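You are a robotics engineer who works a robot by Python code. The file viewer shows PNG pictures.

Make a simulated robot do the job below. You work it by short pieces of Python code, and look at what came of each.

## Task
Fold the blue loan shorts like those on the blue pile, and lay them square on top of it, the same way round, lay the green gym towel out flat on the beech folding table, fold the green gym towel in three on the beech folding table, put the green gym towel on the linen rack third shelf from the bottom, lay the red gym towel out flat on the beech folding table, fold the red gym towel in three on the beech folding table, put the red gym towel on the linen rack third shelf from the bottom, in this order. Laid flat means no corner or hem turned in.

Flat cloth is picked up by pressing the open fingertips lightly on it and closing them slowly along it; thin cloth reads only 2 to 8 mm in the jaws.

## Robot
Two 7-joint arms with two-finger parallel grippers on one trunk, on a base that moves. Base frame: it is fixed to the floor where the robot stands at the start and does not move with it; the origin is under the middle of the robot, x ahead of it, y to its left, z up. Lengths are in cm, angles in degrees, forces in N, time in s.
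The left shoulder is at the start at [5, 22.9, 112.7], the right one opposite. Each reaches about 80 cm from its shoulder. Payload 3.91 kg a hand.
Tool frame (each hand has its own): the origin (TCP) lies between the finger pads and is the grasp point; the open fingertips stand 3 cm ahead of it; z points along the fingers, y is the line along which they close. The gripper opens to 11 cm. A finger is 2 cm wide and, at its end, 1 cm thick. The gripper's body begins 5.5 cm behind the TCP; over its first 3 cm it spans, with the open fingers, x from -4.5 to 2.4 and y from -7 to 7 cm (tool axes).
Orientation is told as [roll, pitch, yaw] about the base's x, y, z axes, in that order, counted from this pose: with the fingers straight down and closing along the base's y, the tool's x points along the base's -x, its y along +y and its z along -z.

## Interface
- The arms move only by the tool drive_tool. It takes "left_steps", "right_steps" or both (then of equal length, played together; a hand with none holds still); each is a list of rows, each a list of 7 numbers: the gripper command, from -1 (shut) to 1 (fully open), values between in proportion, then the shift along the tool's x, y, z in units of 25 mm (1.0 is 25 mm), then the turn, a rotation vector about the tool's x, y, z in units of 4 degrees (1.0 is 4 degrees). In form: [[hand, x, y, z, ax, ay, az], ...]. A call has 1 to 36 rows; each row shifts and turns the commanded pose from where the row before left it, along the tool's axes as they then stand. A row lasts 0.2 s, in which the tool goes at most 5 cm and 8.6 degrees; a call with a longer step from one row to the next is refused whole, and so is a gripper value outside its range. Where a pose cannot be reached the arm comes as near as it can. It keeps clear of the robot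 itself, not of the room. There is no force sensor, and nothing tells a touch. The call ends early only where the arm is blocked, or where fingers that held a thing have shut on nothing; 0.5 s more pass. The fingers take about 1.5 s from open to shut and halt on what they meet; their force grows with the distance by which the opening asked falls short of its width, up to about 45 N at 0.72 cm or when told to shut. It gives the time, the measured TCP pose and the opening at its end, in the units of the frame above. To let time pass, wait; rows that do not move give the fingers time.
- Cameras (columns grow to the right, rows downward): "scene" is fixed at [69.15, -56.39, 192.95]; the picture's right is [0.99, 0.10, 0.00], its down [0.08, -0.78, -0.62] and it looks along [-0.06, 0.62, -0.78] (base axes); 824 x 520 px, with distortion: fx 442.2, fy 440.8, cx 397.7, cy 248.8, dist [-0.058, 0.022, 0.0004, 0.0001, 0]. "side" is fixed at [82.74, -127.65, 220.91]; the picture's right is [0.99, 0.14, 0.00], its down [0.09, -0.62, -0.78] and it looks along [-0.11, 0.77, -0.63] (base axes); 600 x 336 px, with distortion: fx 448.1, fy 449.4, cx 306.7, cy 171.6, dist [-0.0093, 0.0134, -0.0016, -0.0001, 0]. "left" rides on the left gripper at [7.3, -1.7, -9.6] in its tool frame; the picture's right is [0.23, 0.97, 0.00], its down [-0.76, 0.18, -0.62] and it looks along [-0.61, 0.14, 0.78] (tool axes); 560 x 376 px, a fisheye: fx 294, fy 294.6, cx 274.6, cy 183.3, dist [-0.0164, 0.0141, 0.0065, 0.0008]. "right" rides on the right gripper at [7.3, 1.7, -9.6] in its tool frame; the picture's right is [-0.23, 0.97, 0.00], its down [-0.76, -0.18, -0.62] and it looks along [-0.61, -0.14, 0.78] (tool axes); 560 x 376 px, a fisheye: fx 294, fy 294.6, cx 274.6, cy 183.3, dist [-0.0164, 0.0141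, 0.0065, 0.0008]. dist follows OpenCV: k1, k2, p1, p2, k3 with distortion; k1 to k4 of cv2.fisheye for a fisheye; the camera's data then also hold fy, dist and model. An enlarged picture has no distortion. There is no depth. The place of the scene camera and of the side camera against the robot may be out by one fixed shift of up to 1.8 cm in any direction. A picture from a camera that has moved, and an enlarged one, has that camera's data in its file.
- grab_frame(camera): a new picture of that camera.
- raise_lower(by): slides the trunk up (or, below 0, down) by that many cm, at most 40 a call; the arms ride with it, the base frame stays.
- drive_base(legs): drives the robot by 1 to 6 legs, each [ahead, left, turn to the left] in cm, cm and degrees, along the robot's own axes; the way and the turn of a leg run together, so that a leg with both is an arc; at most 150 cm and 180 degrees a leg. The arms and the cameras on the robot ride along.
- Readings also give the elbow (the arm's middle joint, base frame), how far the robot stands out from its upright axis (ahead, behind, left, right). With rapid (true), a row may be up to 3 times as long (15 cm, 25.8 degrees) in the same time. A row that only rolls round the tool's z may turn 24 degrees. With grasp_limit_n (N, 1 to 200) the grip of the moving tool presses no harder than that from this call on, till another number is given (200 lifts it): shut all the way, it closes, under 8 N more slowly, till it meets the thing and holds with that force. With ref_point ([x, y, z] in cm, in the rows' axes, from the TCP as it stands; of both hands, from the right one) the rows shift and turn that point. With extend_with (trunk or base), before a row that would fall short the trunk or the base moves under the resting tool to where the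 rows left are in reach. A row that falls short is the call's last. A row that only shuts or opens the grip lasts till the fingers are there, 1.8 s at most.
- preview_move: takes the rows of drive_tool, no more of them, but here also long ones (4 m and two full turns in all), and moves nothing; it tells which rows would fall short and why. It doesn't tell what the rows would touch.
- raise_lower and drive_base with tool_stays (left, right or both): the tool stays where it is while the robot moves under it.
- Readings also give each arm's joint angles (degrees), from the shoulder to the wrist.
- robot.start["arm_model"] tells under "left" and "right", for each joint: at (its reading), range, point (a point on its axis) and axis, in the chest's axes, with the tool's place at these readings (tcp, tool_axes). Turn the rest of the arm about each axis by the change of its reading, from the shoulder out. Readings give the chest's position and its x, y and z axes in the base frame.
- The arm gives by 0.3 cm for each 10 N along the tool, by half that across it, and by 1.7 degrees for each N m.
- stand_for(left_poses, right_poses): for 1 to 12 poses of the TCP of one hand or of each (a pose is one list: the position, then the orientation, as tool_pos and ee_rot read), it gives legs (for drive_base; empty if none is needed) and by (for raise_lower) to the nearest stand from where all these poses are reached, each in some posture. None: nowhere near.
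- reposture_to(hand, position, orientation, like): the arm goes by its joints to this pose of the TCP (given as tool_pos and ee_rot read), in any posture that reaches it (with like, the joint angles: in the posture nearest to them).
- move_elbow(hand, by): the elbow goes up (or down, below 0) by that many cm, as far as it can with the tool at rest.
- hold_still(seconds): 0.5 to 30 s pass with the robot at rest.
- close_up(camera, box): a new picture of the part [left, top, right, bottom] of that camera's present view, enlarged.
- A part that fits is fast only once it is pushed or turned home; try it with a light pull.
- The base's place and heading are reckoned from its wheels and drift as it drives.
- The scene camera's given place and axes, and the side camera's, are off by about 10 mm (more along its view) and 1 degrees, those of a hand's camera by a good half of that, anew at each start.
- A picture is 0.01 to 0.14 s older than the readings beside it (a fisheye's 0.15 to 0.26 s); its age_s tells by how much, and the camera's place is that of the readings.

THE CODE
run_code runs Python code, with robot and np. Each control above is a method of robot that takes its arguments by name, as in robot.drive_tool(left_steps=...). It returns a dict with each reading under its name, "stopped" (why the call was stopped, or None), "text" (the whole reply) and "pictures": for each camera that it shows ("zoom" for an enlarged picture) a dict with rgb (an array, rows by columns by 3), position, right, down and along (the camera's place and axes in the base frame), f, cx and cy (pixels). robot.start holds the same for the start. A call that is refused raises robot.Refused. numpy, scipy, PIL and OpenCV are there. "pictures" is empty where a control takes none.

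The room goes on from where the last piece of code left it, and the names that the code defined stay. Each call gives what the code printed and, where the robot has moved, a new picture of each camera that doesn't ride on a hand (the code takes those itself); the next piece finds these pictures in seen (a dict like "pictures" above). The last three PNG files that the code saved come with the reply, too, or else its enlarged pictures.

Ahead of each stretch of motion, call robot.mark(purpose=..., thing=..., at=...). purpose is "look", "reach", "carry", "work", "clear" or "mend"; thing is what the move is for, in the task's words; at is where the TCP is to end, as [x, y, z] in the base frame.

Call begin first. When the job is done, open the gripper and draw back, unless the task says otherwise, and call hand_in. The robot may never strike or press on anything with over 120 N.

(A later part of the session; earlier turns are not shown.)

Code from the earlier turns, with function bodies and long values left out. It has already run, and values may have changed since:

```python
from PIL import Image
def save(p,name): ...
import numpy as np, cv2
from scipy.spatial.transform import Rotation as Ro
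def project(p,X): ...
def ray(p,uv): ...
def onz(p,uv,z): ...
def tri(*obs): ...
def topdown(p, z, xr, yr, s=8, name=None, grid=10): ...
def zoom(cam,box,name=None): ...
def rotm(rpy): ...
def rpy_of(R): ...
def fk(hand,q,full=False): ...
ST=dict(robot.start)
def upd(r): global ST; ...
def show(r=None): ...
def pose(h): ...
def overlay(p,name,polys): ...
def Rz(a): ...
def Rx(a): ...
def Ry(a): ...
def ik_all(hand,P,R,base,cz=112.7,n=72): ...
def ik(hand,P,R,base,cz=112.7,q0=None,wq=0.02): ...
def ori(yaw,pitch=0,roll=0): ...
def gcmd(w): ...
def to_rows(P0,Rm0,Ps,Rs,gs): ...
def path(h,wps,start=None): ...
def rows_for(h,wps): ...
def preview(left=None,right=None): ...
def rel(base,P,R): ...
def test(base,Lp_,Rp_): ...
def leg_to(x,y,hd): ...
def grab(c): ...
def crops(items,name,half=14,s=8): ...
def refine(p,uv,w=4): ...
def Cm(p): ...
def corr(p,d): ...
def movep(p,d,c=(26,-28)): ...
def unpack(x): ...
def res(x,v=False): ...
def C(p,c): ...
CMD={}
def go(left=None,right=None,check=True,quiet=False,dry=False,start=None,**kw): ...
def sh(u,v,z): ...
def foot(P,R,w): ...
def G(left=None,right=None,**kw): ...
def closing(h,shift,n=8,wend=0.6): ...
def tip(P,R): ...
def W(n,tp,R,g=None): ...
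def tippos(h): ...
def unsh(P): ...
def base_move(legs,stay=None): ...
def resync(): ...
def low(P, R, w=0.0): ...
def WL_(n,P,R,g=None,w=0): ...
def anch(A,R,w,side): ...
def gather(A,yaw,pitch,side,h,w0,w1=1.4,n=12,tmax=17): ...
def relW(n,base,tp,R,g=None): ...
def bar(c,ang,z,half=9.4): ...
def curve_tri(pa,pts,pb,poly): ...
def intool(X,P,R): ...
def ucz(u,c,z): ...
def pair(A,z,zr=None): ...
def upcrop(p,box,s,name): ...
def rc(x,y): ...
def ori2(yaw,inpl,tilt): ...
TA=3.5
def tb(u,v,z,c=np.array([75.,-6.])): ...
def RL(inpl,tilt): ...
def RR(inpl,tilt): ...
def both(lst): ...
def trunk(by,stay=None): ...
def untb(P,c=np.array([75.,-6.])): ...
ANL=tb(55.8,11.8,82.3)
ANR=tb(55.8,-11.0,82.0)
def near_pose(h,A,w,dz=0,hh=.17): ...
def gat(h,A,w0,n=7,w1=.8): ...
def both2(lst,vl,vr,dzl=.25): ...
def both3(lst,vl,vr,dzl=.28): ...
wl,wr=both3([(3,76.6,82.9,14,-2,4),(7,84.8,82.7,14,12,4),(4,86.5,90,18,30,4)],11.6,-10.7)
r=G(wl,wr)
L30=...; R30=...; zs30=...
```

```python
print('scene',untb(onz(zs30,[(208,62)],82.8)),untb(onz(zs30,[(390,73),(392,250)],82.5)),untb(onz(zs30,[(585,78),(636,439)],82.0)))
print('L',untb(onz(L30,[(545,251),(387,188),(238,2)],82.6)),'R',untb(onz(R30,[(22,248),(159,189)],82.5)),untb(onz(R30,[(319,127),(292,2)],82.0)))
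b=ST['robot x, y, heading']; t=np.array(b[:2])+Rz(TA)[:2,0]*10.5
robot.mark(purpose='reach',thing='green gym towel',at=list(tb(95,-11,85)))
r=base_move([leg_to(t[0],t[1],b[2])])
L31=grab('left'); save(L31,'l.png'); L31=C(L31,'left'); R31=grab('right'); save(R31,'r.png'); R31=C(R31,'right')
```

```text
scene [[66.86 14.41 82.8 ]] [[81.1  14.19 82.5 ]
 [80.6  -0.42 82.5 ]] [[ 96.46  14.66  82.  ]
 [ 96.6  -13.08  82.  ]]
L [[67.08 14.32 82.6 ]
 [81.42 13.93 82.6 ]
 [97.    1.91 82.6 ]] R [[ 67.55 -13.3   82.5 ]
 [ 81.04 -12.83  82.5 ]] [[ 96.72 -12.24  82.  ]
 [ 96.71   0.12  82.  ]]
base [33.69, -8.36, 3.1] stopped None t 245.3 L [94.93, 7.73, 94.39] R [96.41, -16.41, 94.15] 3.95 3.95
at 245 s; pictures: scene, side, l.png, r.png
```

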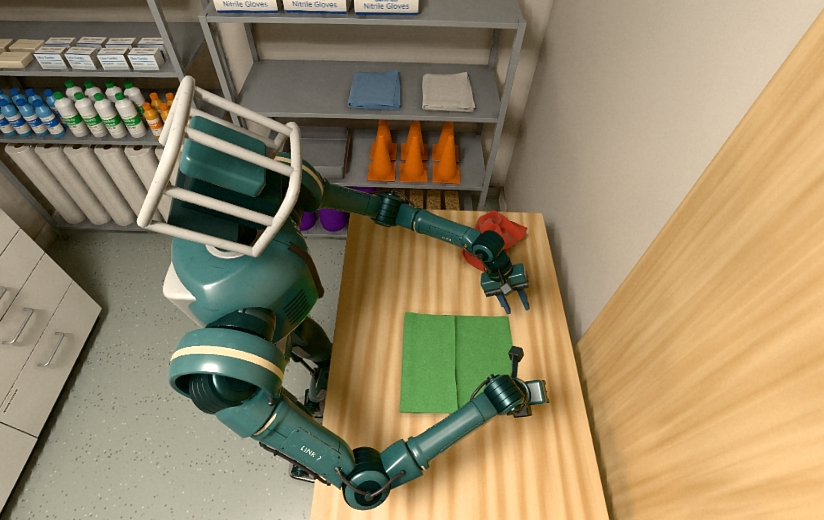

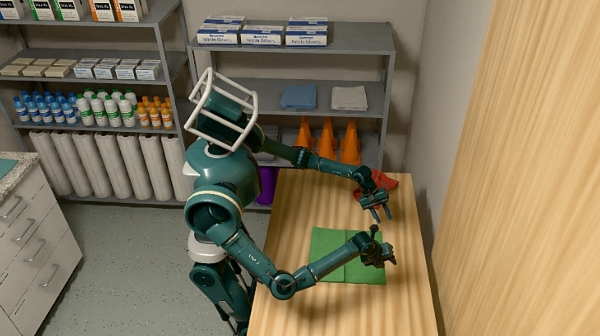

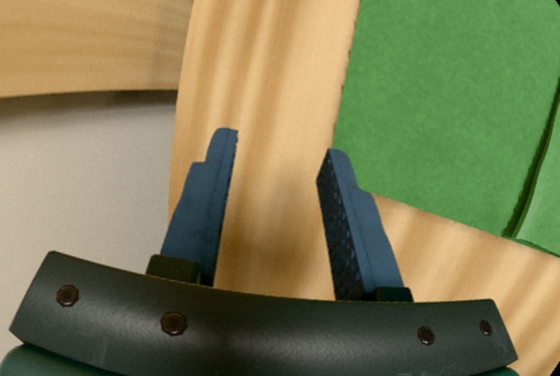

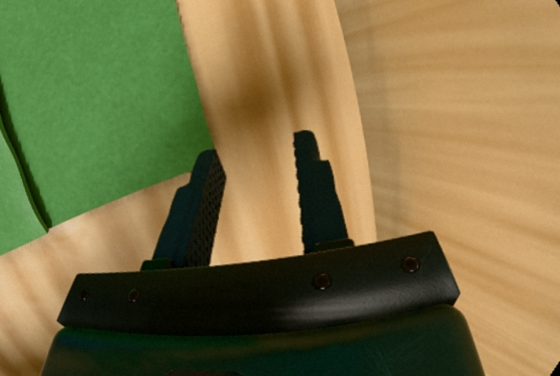

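```python
eL=untb(onz(L31,[(358,3),(345,80),(335,140),(385,196),(500,236),(516,238)],82.2)); eR=untb(onz(R31,[(176,3),(195,85),(212,145),(185,177),(52,229)],82.0)); print(eL,eR)
ipf=22
def far_pose(h,A,w,dz=0,hh=.15):
    t=min(np.degrees(np.arcsin(hh/(w+.4))),6); R=(RL if h=='left' else RR)(ipf,-t)
    return anch(A+[0,0,dz],R,w,1 if h=='left' else -1),R
AFL=tb(eL[2,0]+.55-4,eL[3,1]-2.2,82.45); AFR=tb(eR[2,0]+.55-4,eR[3,1]+2.2,82.1); print(untb(AFL),untb(AFR))
r=G([(5,*far_pose('left',AFL,4,2.0)),(3,*far_pose('left',AFL,4))],[(5,*far_pose('right',AFR,4,2.0)),(3,*far_pose('right',AFR,4))])
if r:
    for h in('left','right'): print(h,np.degrees(Ro.from_matrix(CMD[h][1].T@pose(h)[1]).as_rotvec()).round(2))
    zoom('left',[170,70,390,230],'l.png'); zoom('right',[160,70,380,230],'r.png')
```

```text
[[97.45  0.87 82.2 ]
 [97.22  7.06 82.2 ]
 [96.91 11.64 82.2 ]
 [92.06 14.55 82.2 ]
 [82.1  14.48 82.2 ]
 [80.67 14.19 82.2 ]] [[ 96.88   1.24  82.  ]
 [ 96.88  -5.93  82.  ]
 [ 96.97 -11.06  82.  ]
 [ 94.05 -12.86  82.  ]
 [ 81.58 -12.96  82.  ]]
[[93.46 12.35 82.45]] [[ 93.52 -10.66  82.1 ]]
left 8 rows, max step 1.9 cm 6.5 deg
right 8 rows, max step 1.9 cm 6.5 deg
NOT RUN: right hand would fall short: row 7 (row 7: the arm is stretched; short by 0.4 cm and 0.0 degrees; the last pose is in reach with the trunk moved by -5.0 cm; with extend_with the robot looks for a place from which the rows are in reach)
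at 245 s; pictures: scene, side
```

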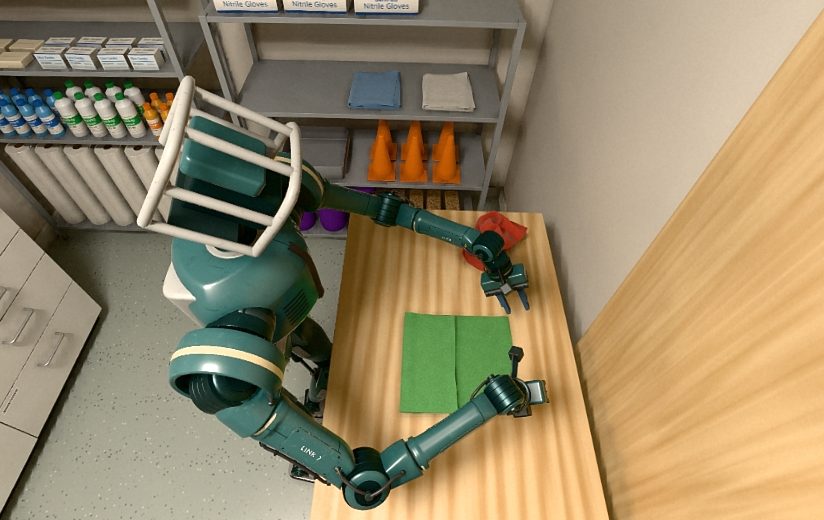

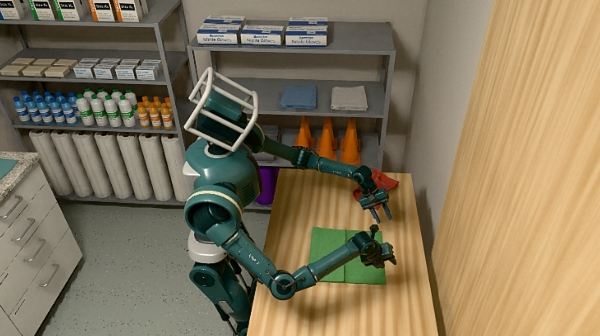

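```python
trunk(-5)
r=G([(5,*far_pose('left',AFL,4,1.6)),(2,*far_pose('left',AFL,4))],[(5,*far_pose('right',AFR,4,1.6)),(2,*far_pose('right',AFR,4))])
if r:
    for h in('left','right'): print(h,np.degrees(Ro.from_matrix(CMD[h][1].T@pose(h)[1]).as_rotvec()).round(2))
    zoom('left',[170,70,390,230],'l.png'); zoom('right',[160,70,380,230],'r.png')
```

```text
trunk [33.56, -8.15, 118.58] None [94.9, 7.76, 89.49] [96.43, -16.44, 89.26]
left 7 rows, max step 0.9 cm 6.5 deg
right 7 rows, max step 0.8 cm 6.5 deg
left at [94.7   8.64 85.36] err [ 0.01 -0.06  0.2 ] ang 0.1 w 3.97 q [63.8, 8.2, -44.2, 31.2, -115.7, 83.4, -78.0]
right at [ 96.24 -16.5   84.94] err [-0.05  0.    0.13] ang 0.3 w 3.95 q [63.9, 5.9, -41.8, 28.7, -118.4, 83.0, -78.8]
left [-0.09  0.11 -0.01]
right [0.19 0.21 0.  ]
at 248 s; pictures: scene, side, l.png, r.png
```

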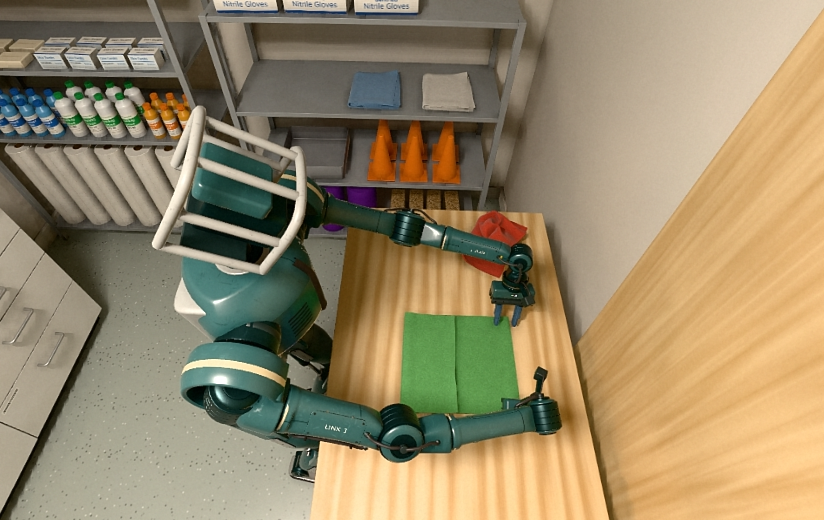

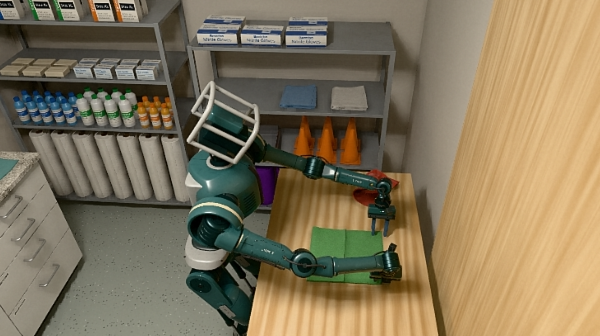

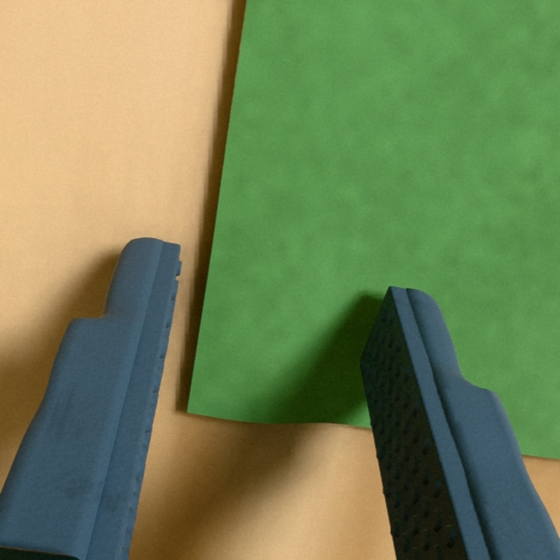

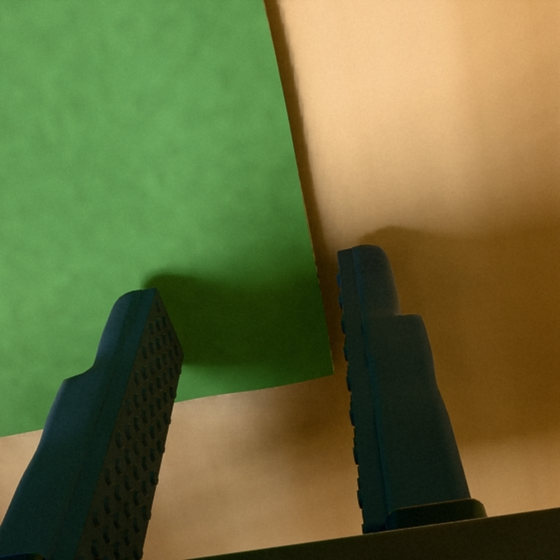

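```python
import inspect
show()
```

```text
   time 248.4
   left_tool_pos [94.7, 8.64, 85.36]
   left_ee_rot [2.2, 22.1, 94.3]
   left_grip_width 3.97
   left_joint angles [63.8, 8.2, -44.2, 31.2, -115.7, 83.4, -78.0]
   right_tool_pos [96.24, -16.5, 84.94]
   right_ee_rot [-2.3, 22.2, -87.3]
   right_grip_width 3.95
   right_joint angles [63.9, 5.9, -41.8, 28.7, -118.4, 83.0, -78.8]
   robot x, y, heading [33.74, -8.36, 3.1]
   chest position [33.51, -8.15, 118.6]
at 248 s; pictures: none, as the robot has not moved
```

```python
robot.mark(purpose='reach',thing='green gym towel',at=[float(x) for x in far_pose('left',AFL,.8)[0]])
l=[(1,*far_pose('left',AFL,w),gcmd(w)) for w in np.linspace(4,.8,8)[1:]]+[(1,None,None,-1)]
r_=[(1,*far_pose('right',AFR,w),gcmd(w)) for w in np.linspace(4,.8,8)[1:]]+[(1,None,None,-1)]
r=G(l,r_)
print(ST['left_grip_width'],ST['right_grip_width'])
pl=grab('left');pr=grab('right')
Image.fromarray(np.hstack([pl['rgb'],pr['rgb']])).save('h.png')
zoom('scene',(330,200,490,330),'z.png')
```

```text
left 8 rows, max step 0.2 cm 1.1 deg
right 8 rows, max step 0.2 cm 1.1 deg
left at [93.38  8.53 85.37] err [ 0.09 -0.09  0.2 ] ang 0.3 w 0.42 q [63.7, 8.4, -44.4, 31.4, -114.6, 87.2, -76.4]
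right at [ 94.92 -16.52  84.93] err [0.03 0.07 0.11] ang 0.5 w 0.4 q [63.7, 6.1, -42.0, 29.2, -117.3, 86.7, -77.3]
0.42 0.4
at 251 s; pictures: scene, side, h.png, z.png
```

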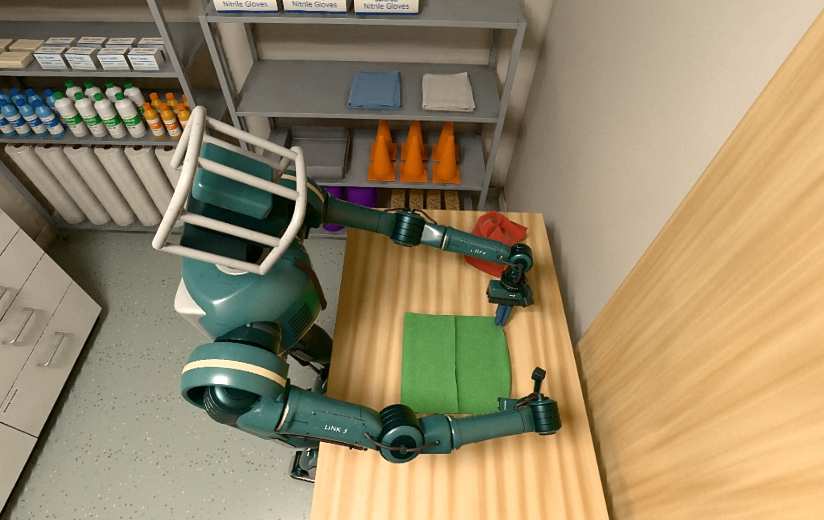

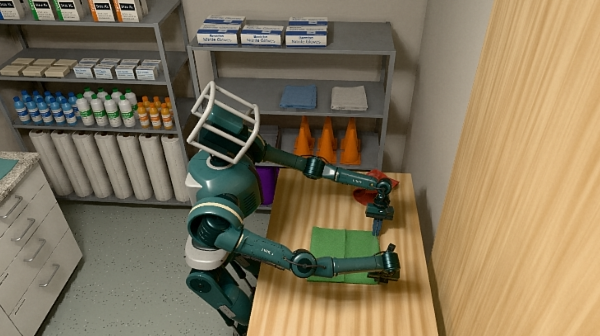

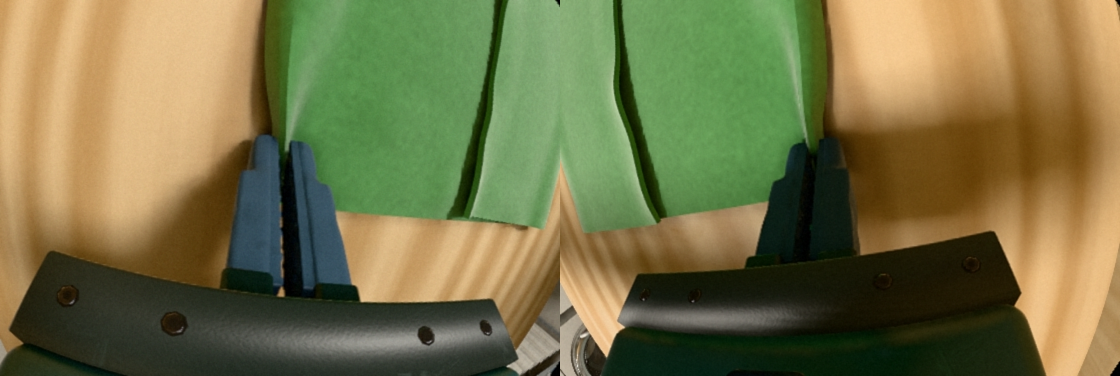

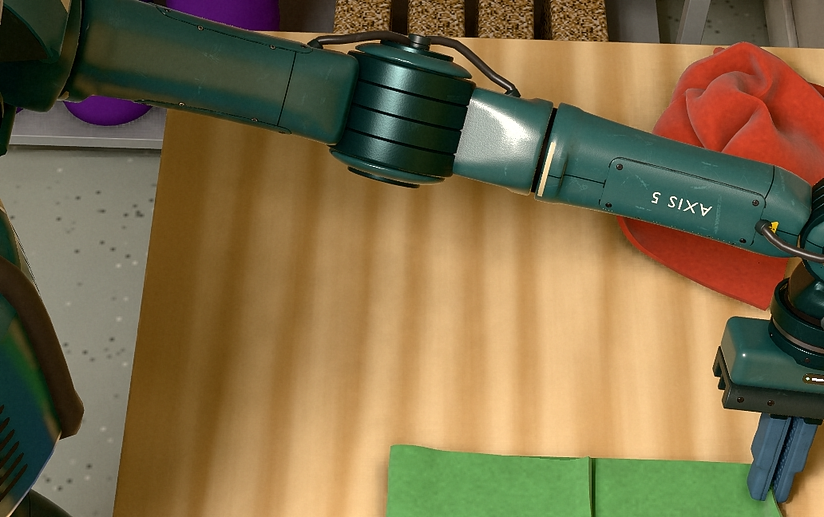

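```python
print(untb(tippos('left')),untb(tippos('right')))
arc=[(3,92.5,86.4,22,-10),(3,88.3,90.4,20,-10),(3,82.8,91.8,18,-2),(3,77.3,90.4,16,8),(3,73.2,87.1,14,16),(3,71.8,84.2,14,20)]
l,r_=both2(arc,12.35,-10.66)
robot.mark(purpose='work',thing='green gym towel',at=[float(x) for x in l[-1][1]])
r=G(l,r_)
pl=grab('left');pr=grab('right')
Image.fromarray(np.hstack([pl['rgb'],pr['rgb']])).save('h.png')
zoom('scene',(360,290,540,430),'z.png')
```

```text
[[93.86 12.35 82.41]] [[ 93.92 -10.66  82.06]]
left 18 rows, max step 2.1 cm 3.4 deg
right 18 rows, max step 2.1 cm 3.4 deg
left at [69.99  6.71 87.11] err [-0.02 -0.09 -0.08] ang 0.2 w 0.4 q [30.6, 45.1, -55.2, 128.8, -140.4, 81.7, -26.3]
right at [ 71.46 -17.64  86.96] err [-0.05 -0.02  0.02] ang 0.2 w 0.4 q [28.1, 41.8, -52.8, 128.1, -142.3, 83.9, -28.1]
at 255 s; pictures: scene, side, h.png, z.png
```

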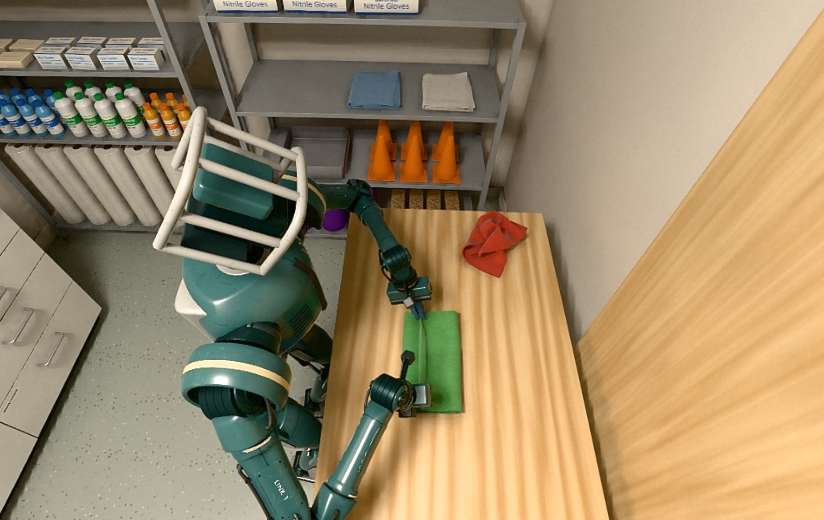

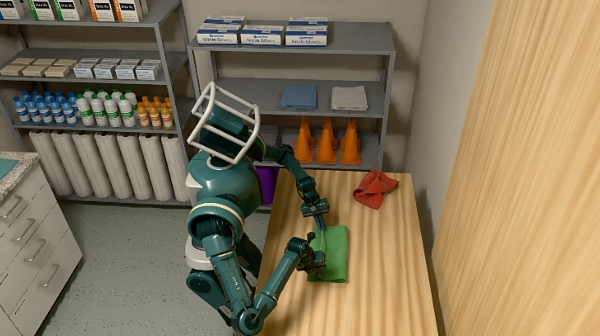

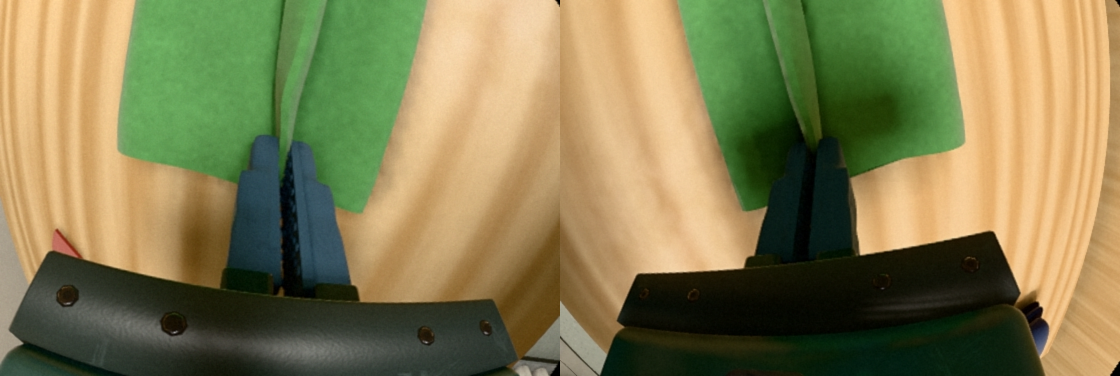

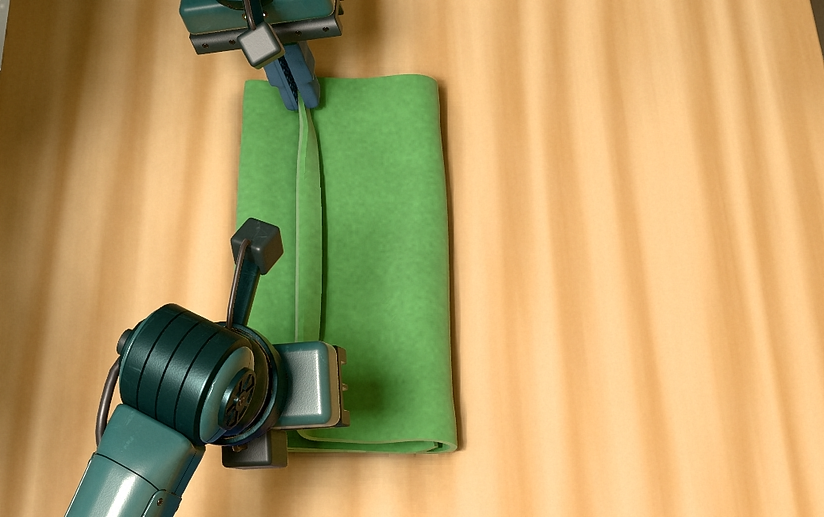

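```python
p=C(zoom('scene',(360,290,540,430)),'scene')
for uv in [(246,80),(437,85),(457,447),(449,260),(238,220),(297,240),(322,240)]:
    print(uv,untb(onz(p,uv,82.3)))
```

```text
(246, 80) [[66.98 14.71 82.3 ]]
(437, 85) [[81.96 14.88 82.3 ]]
(457, 447) [[ 81.96 -13.04  82.3 ]]
(449, 260) [[82.13  0.36 82.3 ]]
(238, 220) [[66.68  2.87 82.3 ]]
(297, 240) [[71.05  1.47 82.3 ]]
(322, 240) [[72.89  1.54 82.3 ]]
at 255 s; pictures: 430_zoom.png
```

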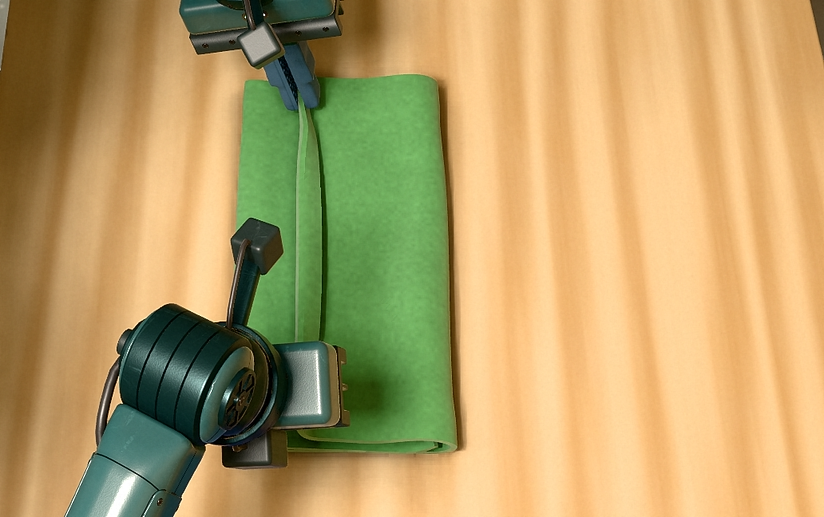

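```python
l,r_=both3([(3,72.2,83.4,14,4,4),(7,64.2,83.2,14,-10,4),(4,64,90,14,0,5)],12.2,-10.6)
G(l,r_,dry=True)
robot.mark(purpose='clear',thing='green gym towel',at=[float(x) for x in l[-1][1]])
r=G(l,r_)
pl=grab('left');pr=grab('right')
Image.fromarray(np.hstack([pl['rgb'],pr['rgb']])).save('h.png')
zs=zoom('scene',(360,290,540,430),'z.png')
```

```text
left 14 rows, max step 2.2 cm 5.3 deg
right 14 rows, max step 2.2 cm 5.3 deg
every row is in reach
left 14 rows, max step 2.2 cm 5.3 deg
right 14 rows, max step 2.2 cm 5.3 deg
left at [63.28  6.22 93.35] err [ 0.05 -0.01 -0.08] ang 0.3 w 5.05 q [37.2, 43.3, -48.6, 135.2, -112.9, 100.6, -16.2]
right at [ 64.68 -17.98  93.14] err [-0.03 -0.   -0.01] ang 0.2 w 5.07 q [38.7, 42.2, -51.1, 134.7, -113.5, 100.0, -15.2]
at 258 s; pictures: scene, side, h.png, z.png
```

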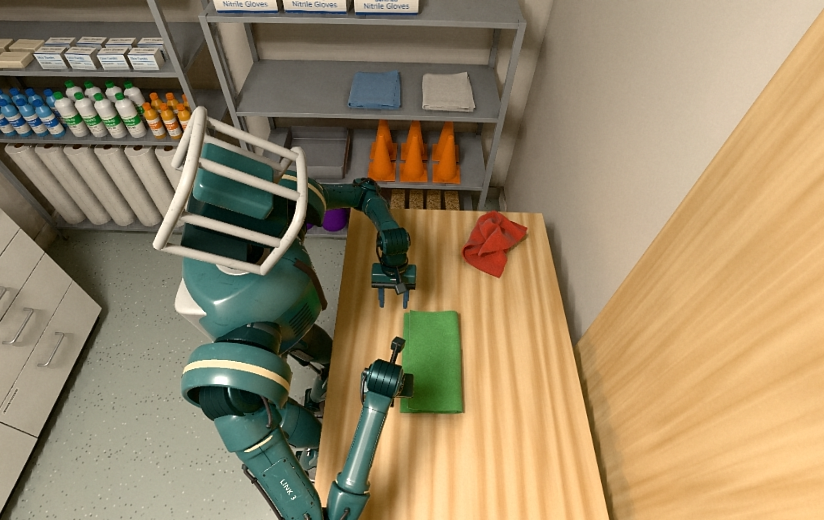

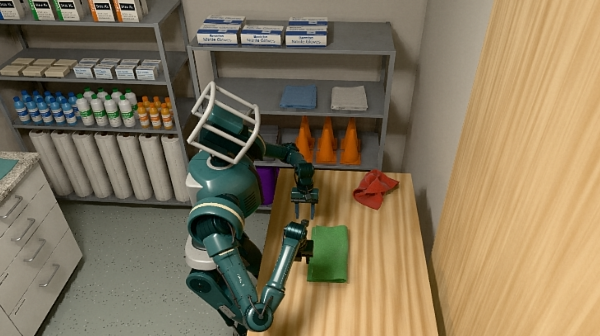

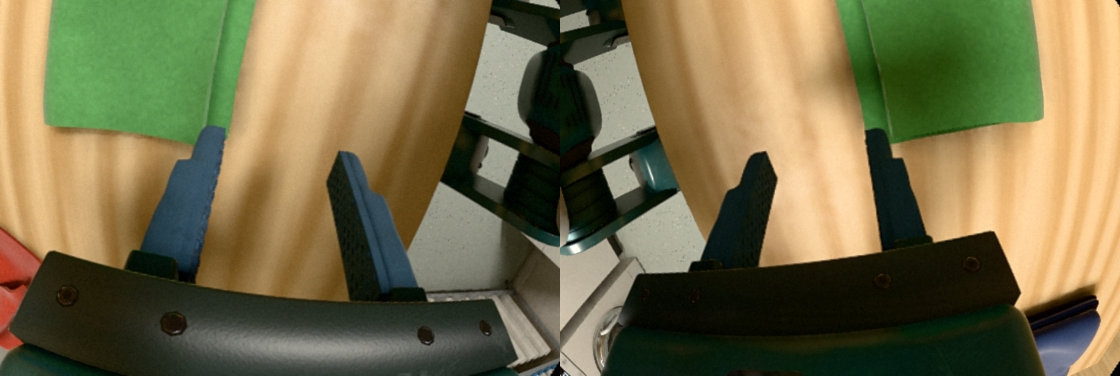

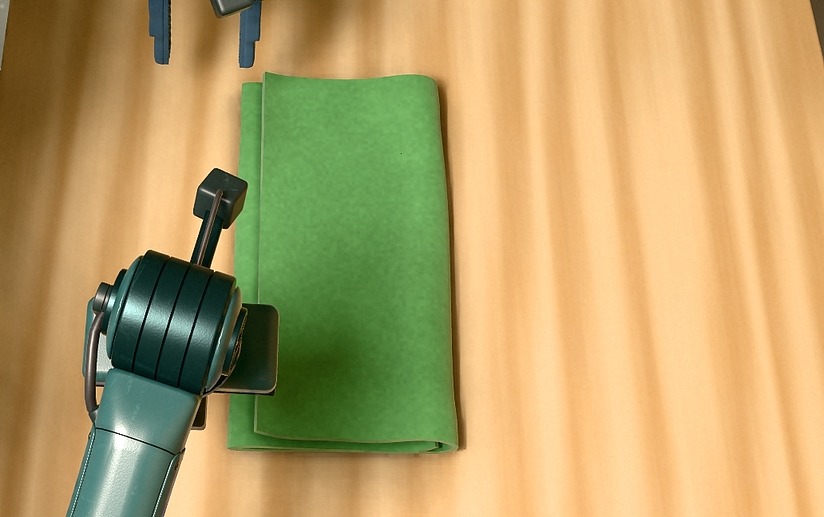

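```python
r=robot.hold_still(seconds=1.0); upd(r)
print({k:v for k,v in ST.items() if k not in('text','pictures')})
zr=zoom('scene',(200,20,420,160),'z1.png')
zb=zoom('side',(150,190,330,336),'z2.png')
zb2=zoom('scene',(220,300,400,520),'z3.png')
```

```text
{'stopped': None, 'time': 259.2, 'left_tool_pos': [63.28, 6.22, 93.33], 'left_ee_rot': [0.1, 13.8, 93.7], 'left_grip_width': 5.05, 'left_joint angles': [37.2, 43.3, -48.7, 135.2, -112.8, 100.6, -16.2], 'left_elbow': [51.31, 36.09, 100.47], 'right_tool_pos': [64.7, -17.98, 93.13], 'right_ee_rot': [0.0, 13.9, -86.4], 'right_grip_width': 5.07, 'right_joint angles': [38.7, 42.2, -51.1, 134.7, -113.5, 99.9, -15.2], 'right_elbow': [57.11, -49.41, 100.48], 'trunk travel left (down, up)': [-40.5, 9.8], 'robot x, y, heading': [33.74, -8.36, 3.1], 'stands out': [36.0, 30.0, 50.0, 50.0], 'chest position': [33.61, -8.19, 118.51], 'chest axes': [[0.9982, 0.0598, 0.0], [-0.0598, 0.9982, 0.0], [0.0, 0.0, 1.0]], 'arm_model': {'left': {'at': [119.05, 49.41, -87.87, 126.26, -60.15, 97.62, -100.49], 'range': [[-66.0, 170.0], [-23.0, 147.0], [-147.0, 147.0], [2.0, 144.0], [-164.0, 164.0], [-115.0, 115.0], [-172.0, 172.0]], 'point': [[5.0, 16.46, 0.0], [5.0, 22.9, 0.0], [10.29, 29.96, 2.94], [23.92, 45.14, 10.6], [27.37, 36.25, 12.89], [31.13, 16.4, 15.67], [31.12, 16.37, 10.17]], 'axis': [[0.0, -1.0, 0.0], [-0.4856, 0.0, 0.8742], [-0.5687, -0.7594, -0.3159], [0.5099, -0.0241, -0.8599], [-0.1841, 0.9734, -0.1365], [0.9826, 0.1856, -0.0014], [0.0006, 0.0041, 1.0]], 'slides': [False, False, False, False, False, False, False], 'tcp': [31.11, 16.32, -3.33], 'tool_axes': [[-1.0, -0.0037, 0.0006], [-0.0037, 1.0, -0.0041], [-0.0006, -0.0041, -1.0]]}, 'right': {'at': [131.15, 28.26, -101.51, 94.04, -53.17, 96.74, -115.59], 'range': [[-66.0, 170.0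], [-23.0, 147.0], [-147.0, 147.0], [2.0, 144.0], [-164.0, 164.0], [-115.0, 115.0], [-172.0, 172.0]], 'point': [[5.0, -16.46, 0.0], [5.0, -22.9, 0.0], [11.17, -27.3, 5.39], [26.52, -35.85, 18.28], [32.07, -28.09, 20.55], [40.89, -9.84, 22.87], [40.84, -9.84, 17.37]], 'axis': [[0.0, -1.0, 0.0], [0.6581, 0.0, -0.753], [0.6632, -0.4735, 0.5796], [-0.5737, 0.1758, 0.8], [0.4327, 0.8943, 0.1138], [-0.9006, 0.4347, 0.008], [-0.0087, 0.0003, -1.0]], 'slides': [False, False, False, False, False, False, False], 'tcp': [40.73, -9.84, 3.87], 'tool_axes': [[-1.0, 0.0031, 0.0087], [0.0031, 1.0, 0.0003], [-0.0087, 0.0003, -1.0]]}}, "left joints allow a turn about the tool's z of": [160.0, -190.0], "right joints allow a turn about the tool's z of": [190.0, -160.0]}
at 259 s; pictures: scene, side, z1.png, z2.png, z3.png
```

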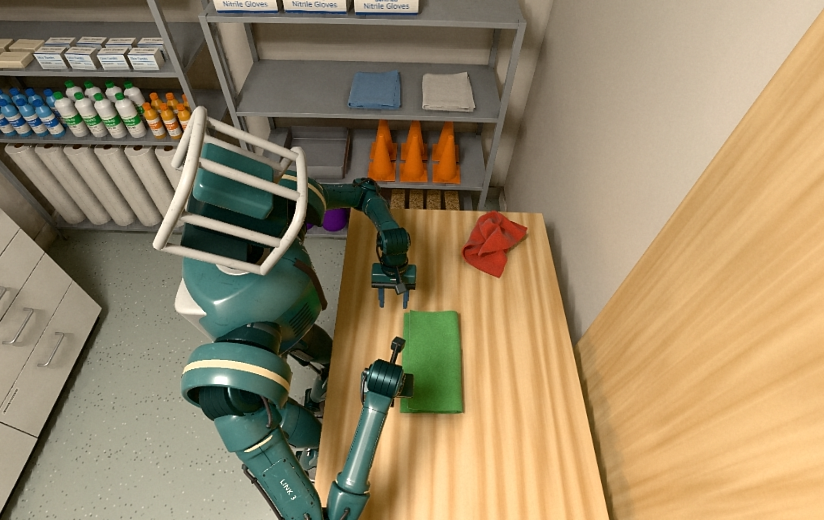

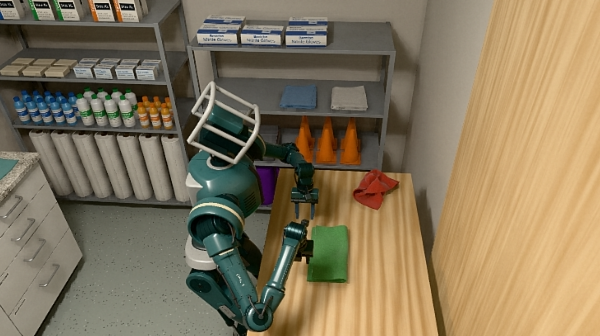

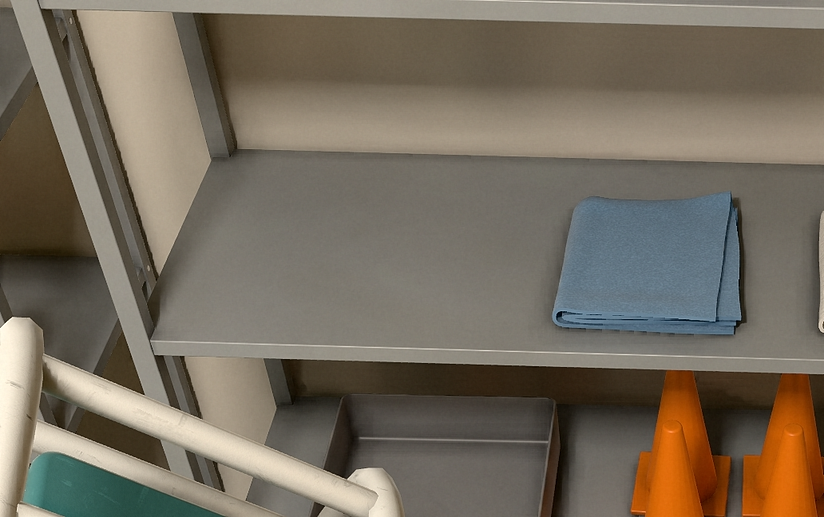

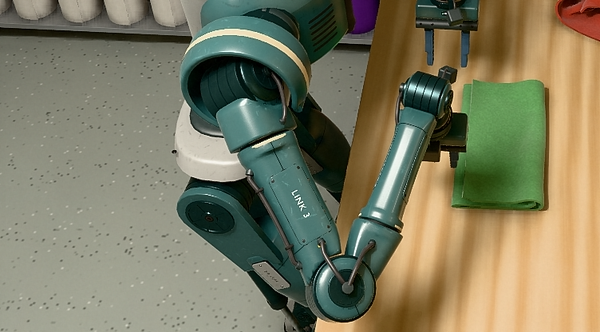

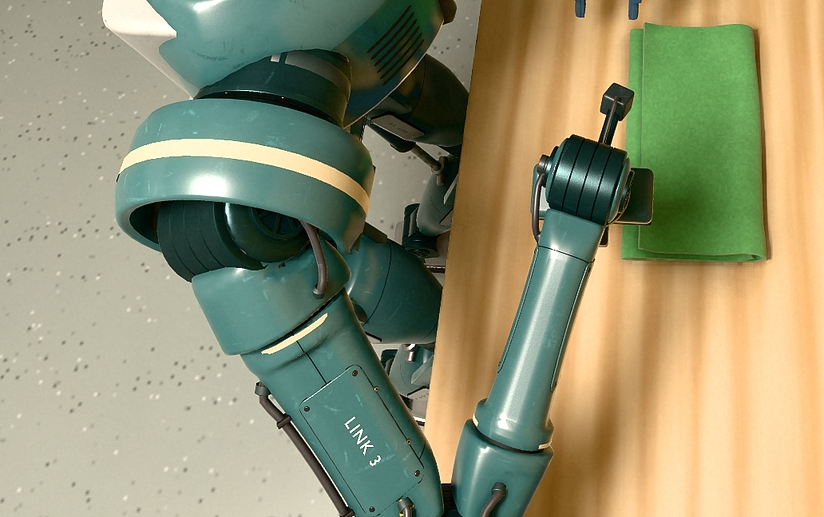

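```python
ps=C(seen['scene'],'scene')
b=ST['robot x, y, heading']
for uv in [(291,478),(297,455),(313,478),(305,400),(310,385),(322,410)]:
    P=onz(ps,uv,4); print(uv,P.round(1),(Rz(-b[2])[:2,:2]@(P[:2]-b[:2])).round(1))
q=C(zr,'scene')
for z in (87.5,):
  for uv in [(152,341),(212,158),(236,149),(800,163),(800,360),(553,322),(583,197),(735,333),(731,193),(150,300)]:
    print(uv,onz(q,uv,z).round(1))
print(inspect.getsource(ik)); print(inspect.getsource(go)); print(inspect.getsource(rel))
```

```text
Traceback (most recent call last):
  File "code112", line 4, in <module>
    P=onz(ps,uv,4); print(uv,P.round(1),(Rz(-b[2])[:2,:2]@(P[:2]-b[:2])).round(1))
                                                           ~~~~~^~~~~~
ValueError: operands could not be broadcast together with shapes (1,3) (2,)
at 259 s; pictures: none, as the robot has not moved
```

```python
for uv in [(291,478),(297,455),(313,478),(305,400),(310,385),(322,410)]:
    P=onz(ps,uv,4)[0]; print(uv,P.round(1),(Rz(-b[2])[:2,:2]@(P[:2]-b[:2])).round(1))
q=C(zr,'scene')
for z in (87.5,):
  for uv in [(152,341),(212,158),(236,149),(800,163),(800,360),(553,322),(583,197),(735,333),(731,193),(150,300)]:
    print(uv,onz(q,uv,z).round(1))
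```

```text
(291, 478) [ 26.4 -25.3   4. ] [ -8.2 -16.5]
(297, 455) [ 26.8 -16.7   4. ] [-7.3 -7.9]
(313, 478) [ 34.9 -24.3   4. ] [  0.3 -16. ]
(305, 400) [25.2  5.6  4. ] [-7.8 14.4]
(310, 385) [25.9 12.4  4. ] [-6.7 21.1]
(322, 410) [33.3  2.1  4. ] [ 0.1 10.5]
(152, 341) [[-8.9 89.6 87.5]]
(212, 158) [[-13.9 128.4  87.5]]
(236, 149) [[-11.6 130.9  87.5]]
(800, 163) [[ 60.5 135.8  87.5]]
(800, 360) [[63.4 94.1 87.5]]
(553, 322) [[34.9 98.2 87.5]]
(583, 197) [[ 34.2 124.7  87.5]]
(735, 333) [[55.7 98.4 87.5]]
(731, 193) [[ 52.4 127.7  87.5]]
(150, 300) [[-11.7  97.3  87.5]]
at 259 s; pictures: none, as the robot has not moved
```

```python
IPC={'left':-8,'right':16}
def RC(h,t): return (RL if h=='left' else RR)(IPC[h],t)
def car_pose(h,A,w,dz=0,hh=.6):
    t=min(np.degrees(np.arcsin(hh/(w+1))),12); R=RC(h,-t)
    return anch(A+[0,0,dz],R,w,1 if h=='left' else -1),R
ACL=tb(77.7,11.4,82.66); ACR=tb(77.7,-9.6,82.55)
AC={'left':ACL,'right':ACR}
def appr(h):
    return [(6,*car_pose(h,AC[h]+[-.5,0,0],5.5,4),gcmd(5.5)),(3,*car_pose(h,AC[h],5.5,.8),gcmd(5.5)),(2,*car_pose(h,AC[h],5.5,0),gcmd(5.5))]
G(appr('left'),appr('right'),dry=True)
# check the later carry pose too
def bothc(lst,vl=11.4,vr=-9.6,dzl=.2):
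    return [W(n,tb(u,vl,z+dzl),RC('left',t),*g) for n,u,z,t,*g in lst],[W(n,tb(u,vr,z),RC('right',t),*g) for n,u,z,t,*g in lst]
l,r_=bothc([(4,77,87,0),(4,73.5,93,15),(6,72,102,40)])
G(appr('left')+l,appr('right')+r_,dry=True)
```

```text
left 11 rows, max step 4.3 cm 3.8 deg
right 11 rows, max step 4.2 cm 0.9 deg
every row is in reach
left 25 rows, max step 4.3 cm 4.2 deg
right 25 rows, max step 4.2 cm 4.2 deg
right hand would fall short: row 24, 25 (row 24: joint 4 at its end (1 is at the shoulder); short by 0.4 cm and 1.0 degrees; the last pose is in reach with the trunk moved by -10.0 cm; with extend_with the robot looks for a place from which the rows are in reach)
at 259 s; pictures: scene, side
```

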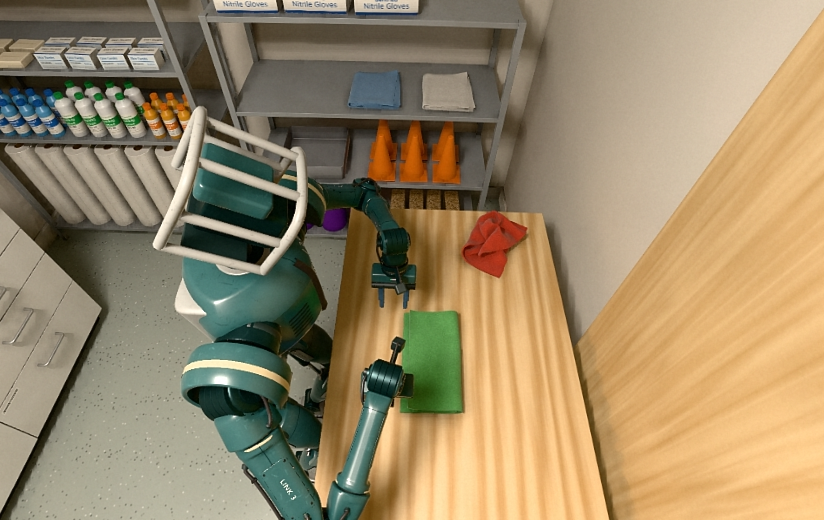

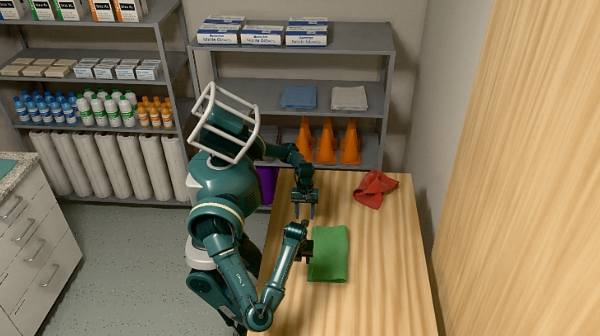

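```python
robot.mark(purpose='reach',thing='green gym towel',at=[float(x) for x in appr('left')[-1][1]])
r=G(appr('left'),appr('right'))
def hp(name='h.png'):
    global pl,pr
    pl=grab('left');pr=grab('right')
    Image.fromarray(np.hstack([pl['rgb'],pr['rgb']])).save(name)
hp()
zs=zoom('scene',(360,290,540,430),'z.png')
```

```text
left 11 rows, max step 4.3 cm 3.8 deg
right 11 rows, max step 4.2 cm 0.9 deg
left at [80.07  5.25 85.59] err [ 0.04 -0.06  0.23] ang 0.1 w 5.38 q [64.1, 21.7, -78.3, 82.2, -113.5, 97.8, -31.8]
right at [ 81.31 -16.    85.33] err [-0.02  0.06  0.16] ang 0.1 w 5.38 q [47.4, 27.6, -54.3, 87.1, -112.8, 90.6, -43.5]
at 262 s; pictures: scene, side, h.png, z.png
```

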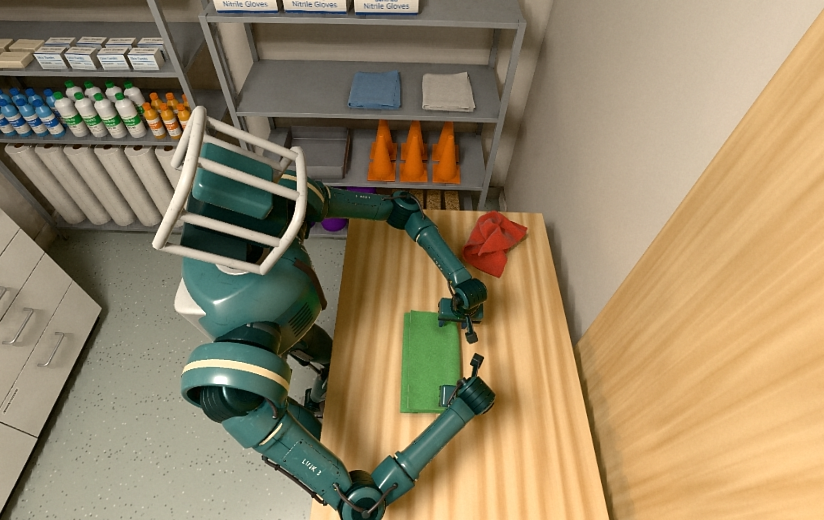

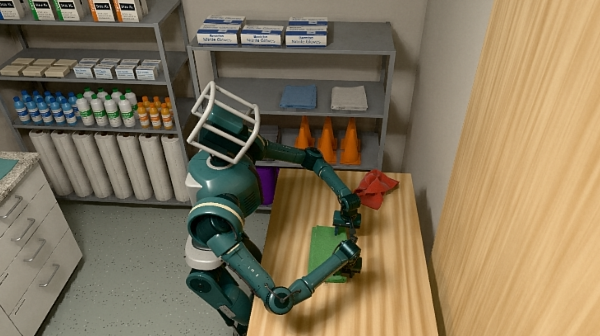

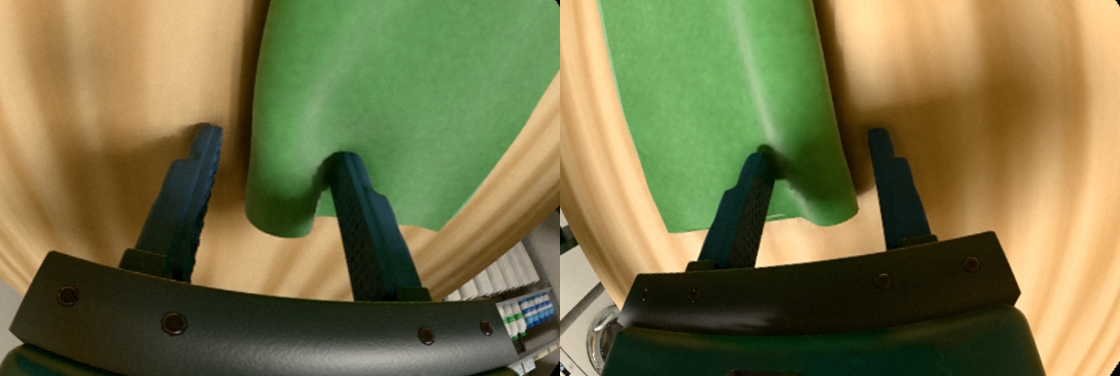

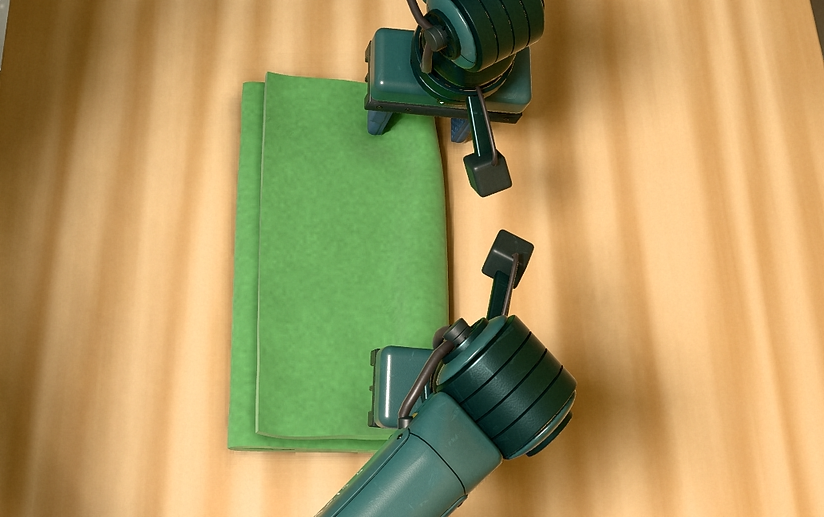

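```python
def cg(h): return [(1,*car_pose(h,AC[h],w),gcmd(w)) for w in np.linspace(5.5,1.3,10)[1:]]+[(1,None,None,-1)]
r=G(cg('left'),cg('right'))
hp()
zs=zoom('scene',(360,290,540,430),'z.png')
```

```text
left 10 rows, max step 0.2 cm 1.4 deg
right 10 rows, max step 0.2 cm 1.4 deg
left at [78.46  5.09 85.86] err [ 0.18 -0.11  0.43] ang 0.4 w 1.23 q [63.9, 21.2, -77.5, 80.9, -108.5, 101.4, -33.0]
right at [ 79.67 -16.08  85.47] err [0.11 0.09 0.23] ang 0.3 w 1.27 q [47.6, 27.0, -54.1, 85.9, -108.3, 94.8, -42.3]
STOPPED stopped in row 9 (left hand): the held thing left the tool; the commanded pose is now the measured one
at 264 s; pictures: scene, side, h.png, z.png
```

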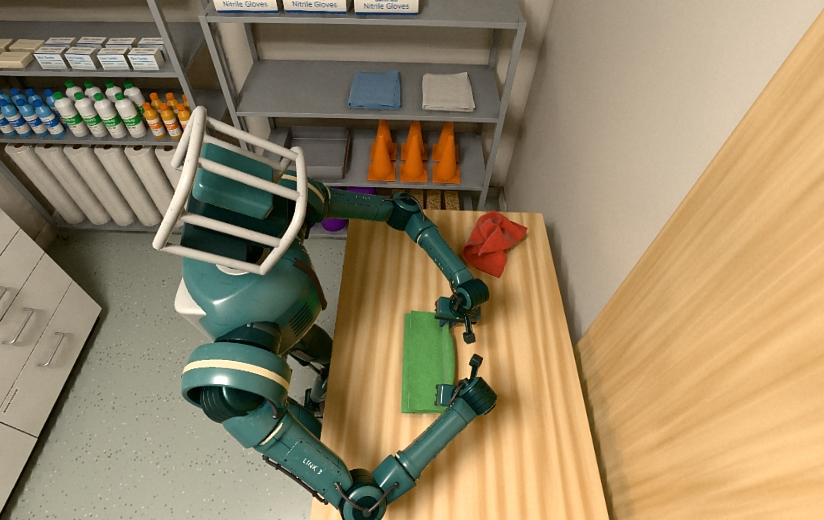

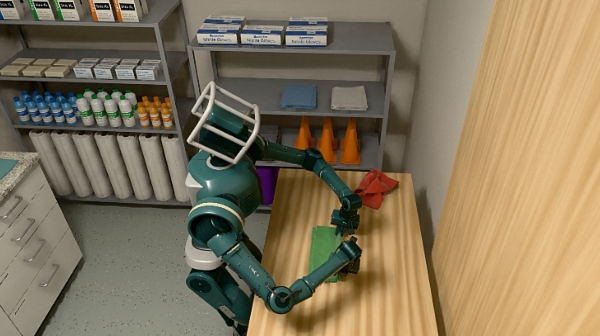

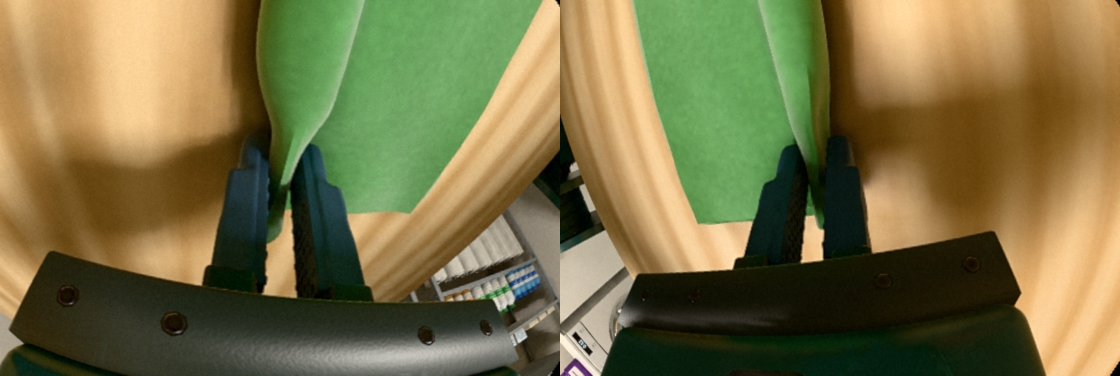

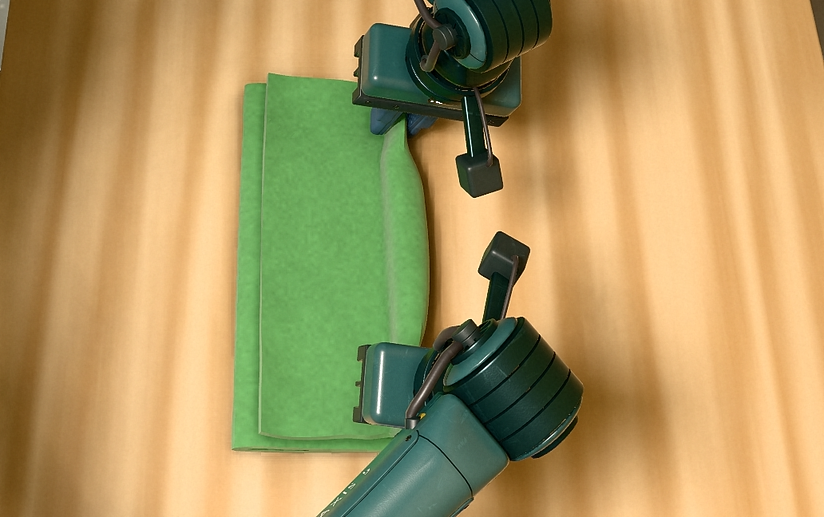

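```python
resync()
r=G([(1,None,None,-1)],[(1,None,None,-1)])
hp()
print(untb(tippos('left')),untb(tippos('right')))
```

```text
left 1 rows, max step 0.0 cm 0.0 deg
right 1 rows, max step 0.0 cm 0.0 deg
left at [78.45  5.05 85.88] err [-0.01 -0.04  0.02] ang 0.1 w 0.8 q [63.9, 21.1, -77.6, 80.9, -108.6, 101.4, -33.0]
right at [ 79.66 -16.06  85.52] err [-0.01  0.02  0.05] ang 0.2 w 0.86 q [47.6, 27.0, -54.0, 85.9, -108.2, 94.7, -42.4]
[[78.52 11.26 82.95]] [[78.45 -9.51 82.65]]
at 269 s; pictures: scene, side, h.png
```

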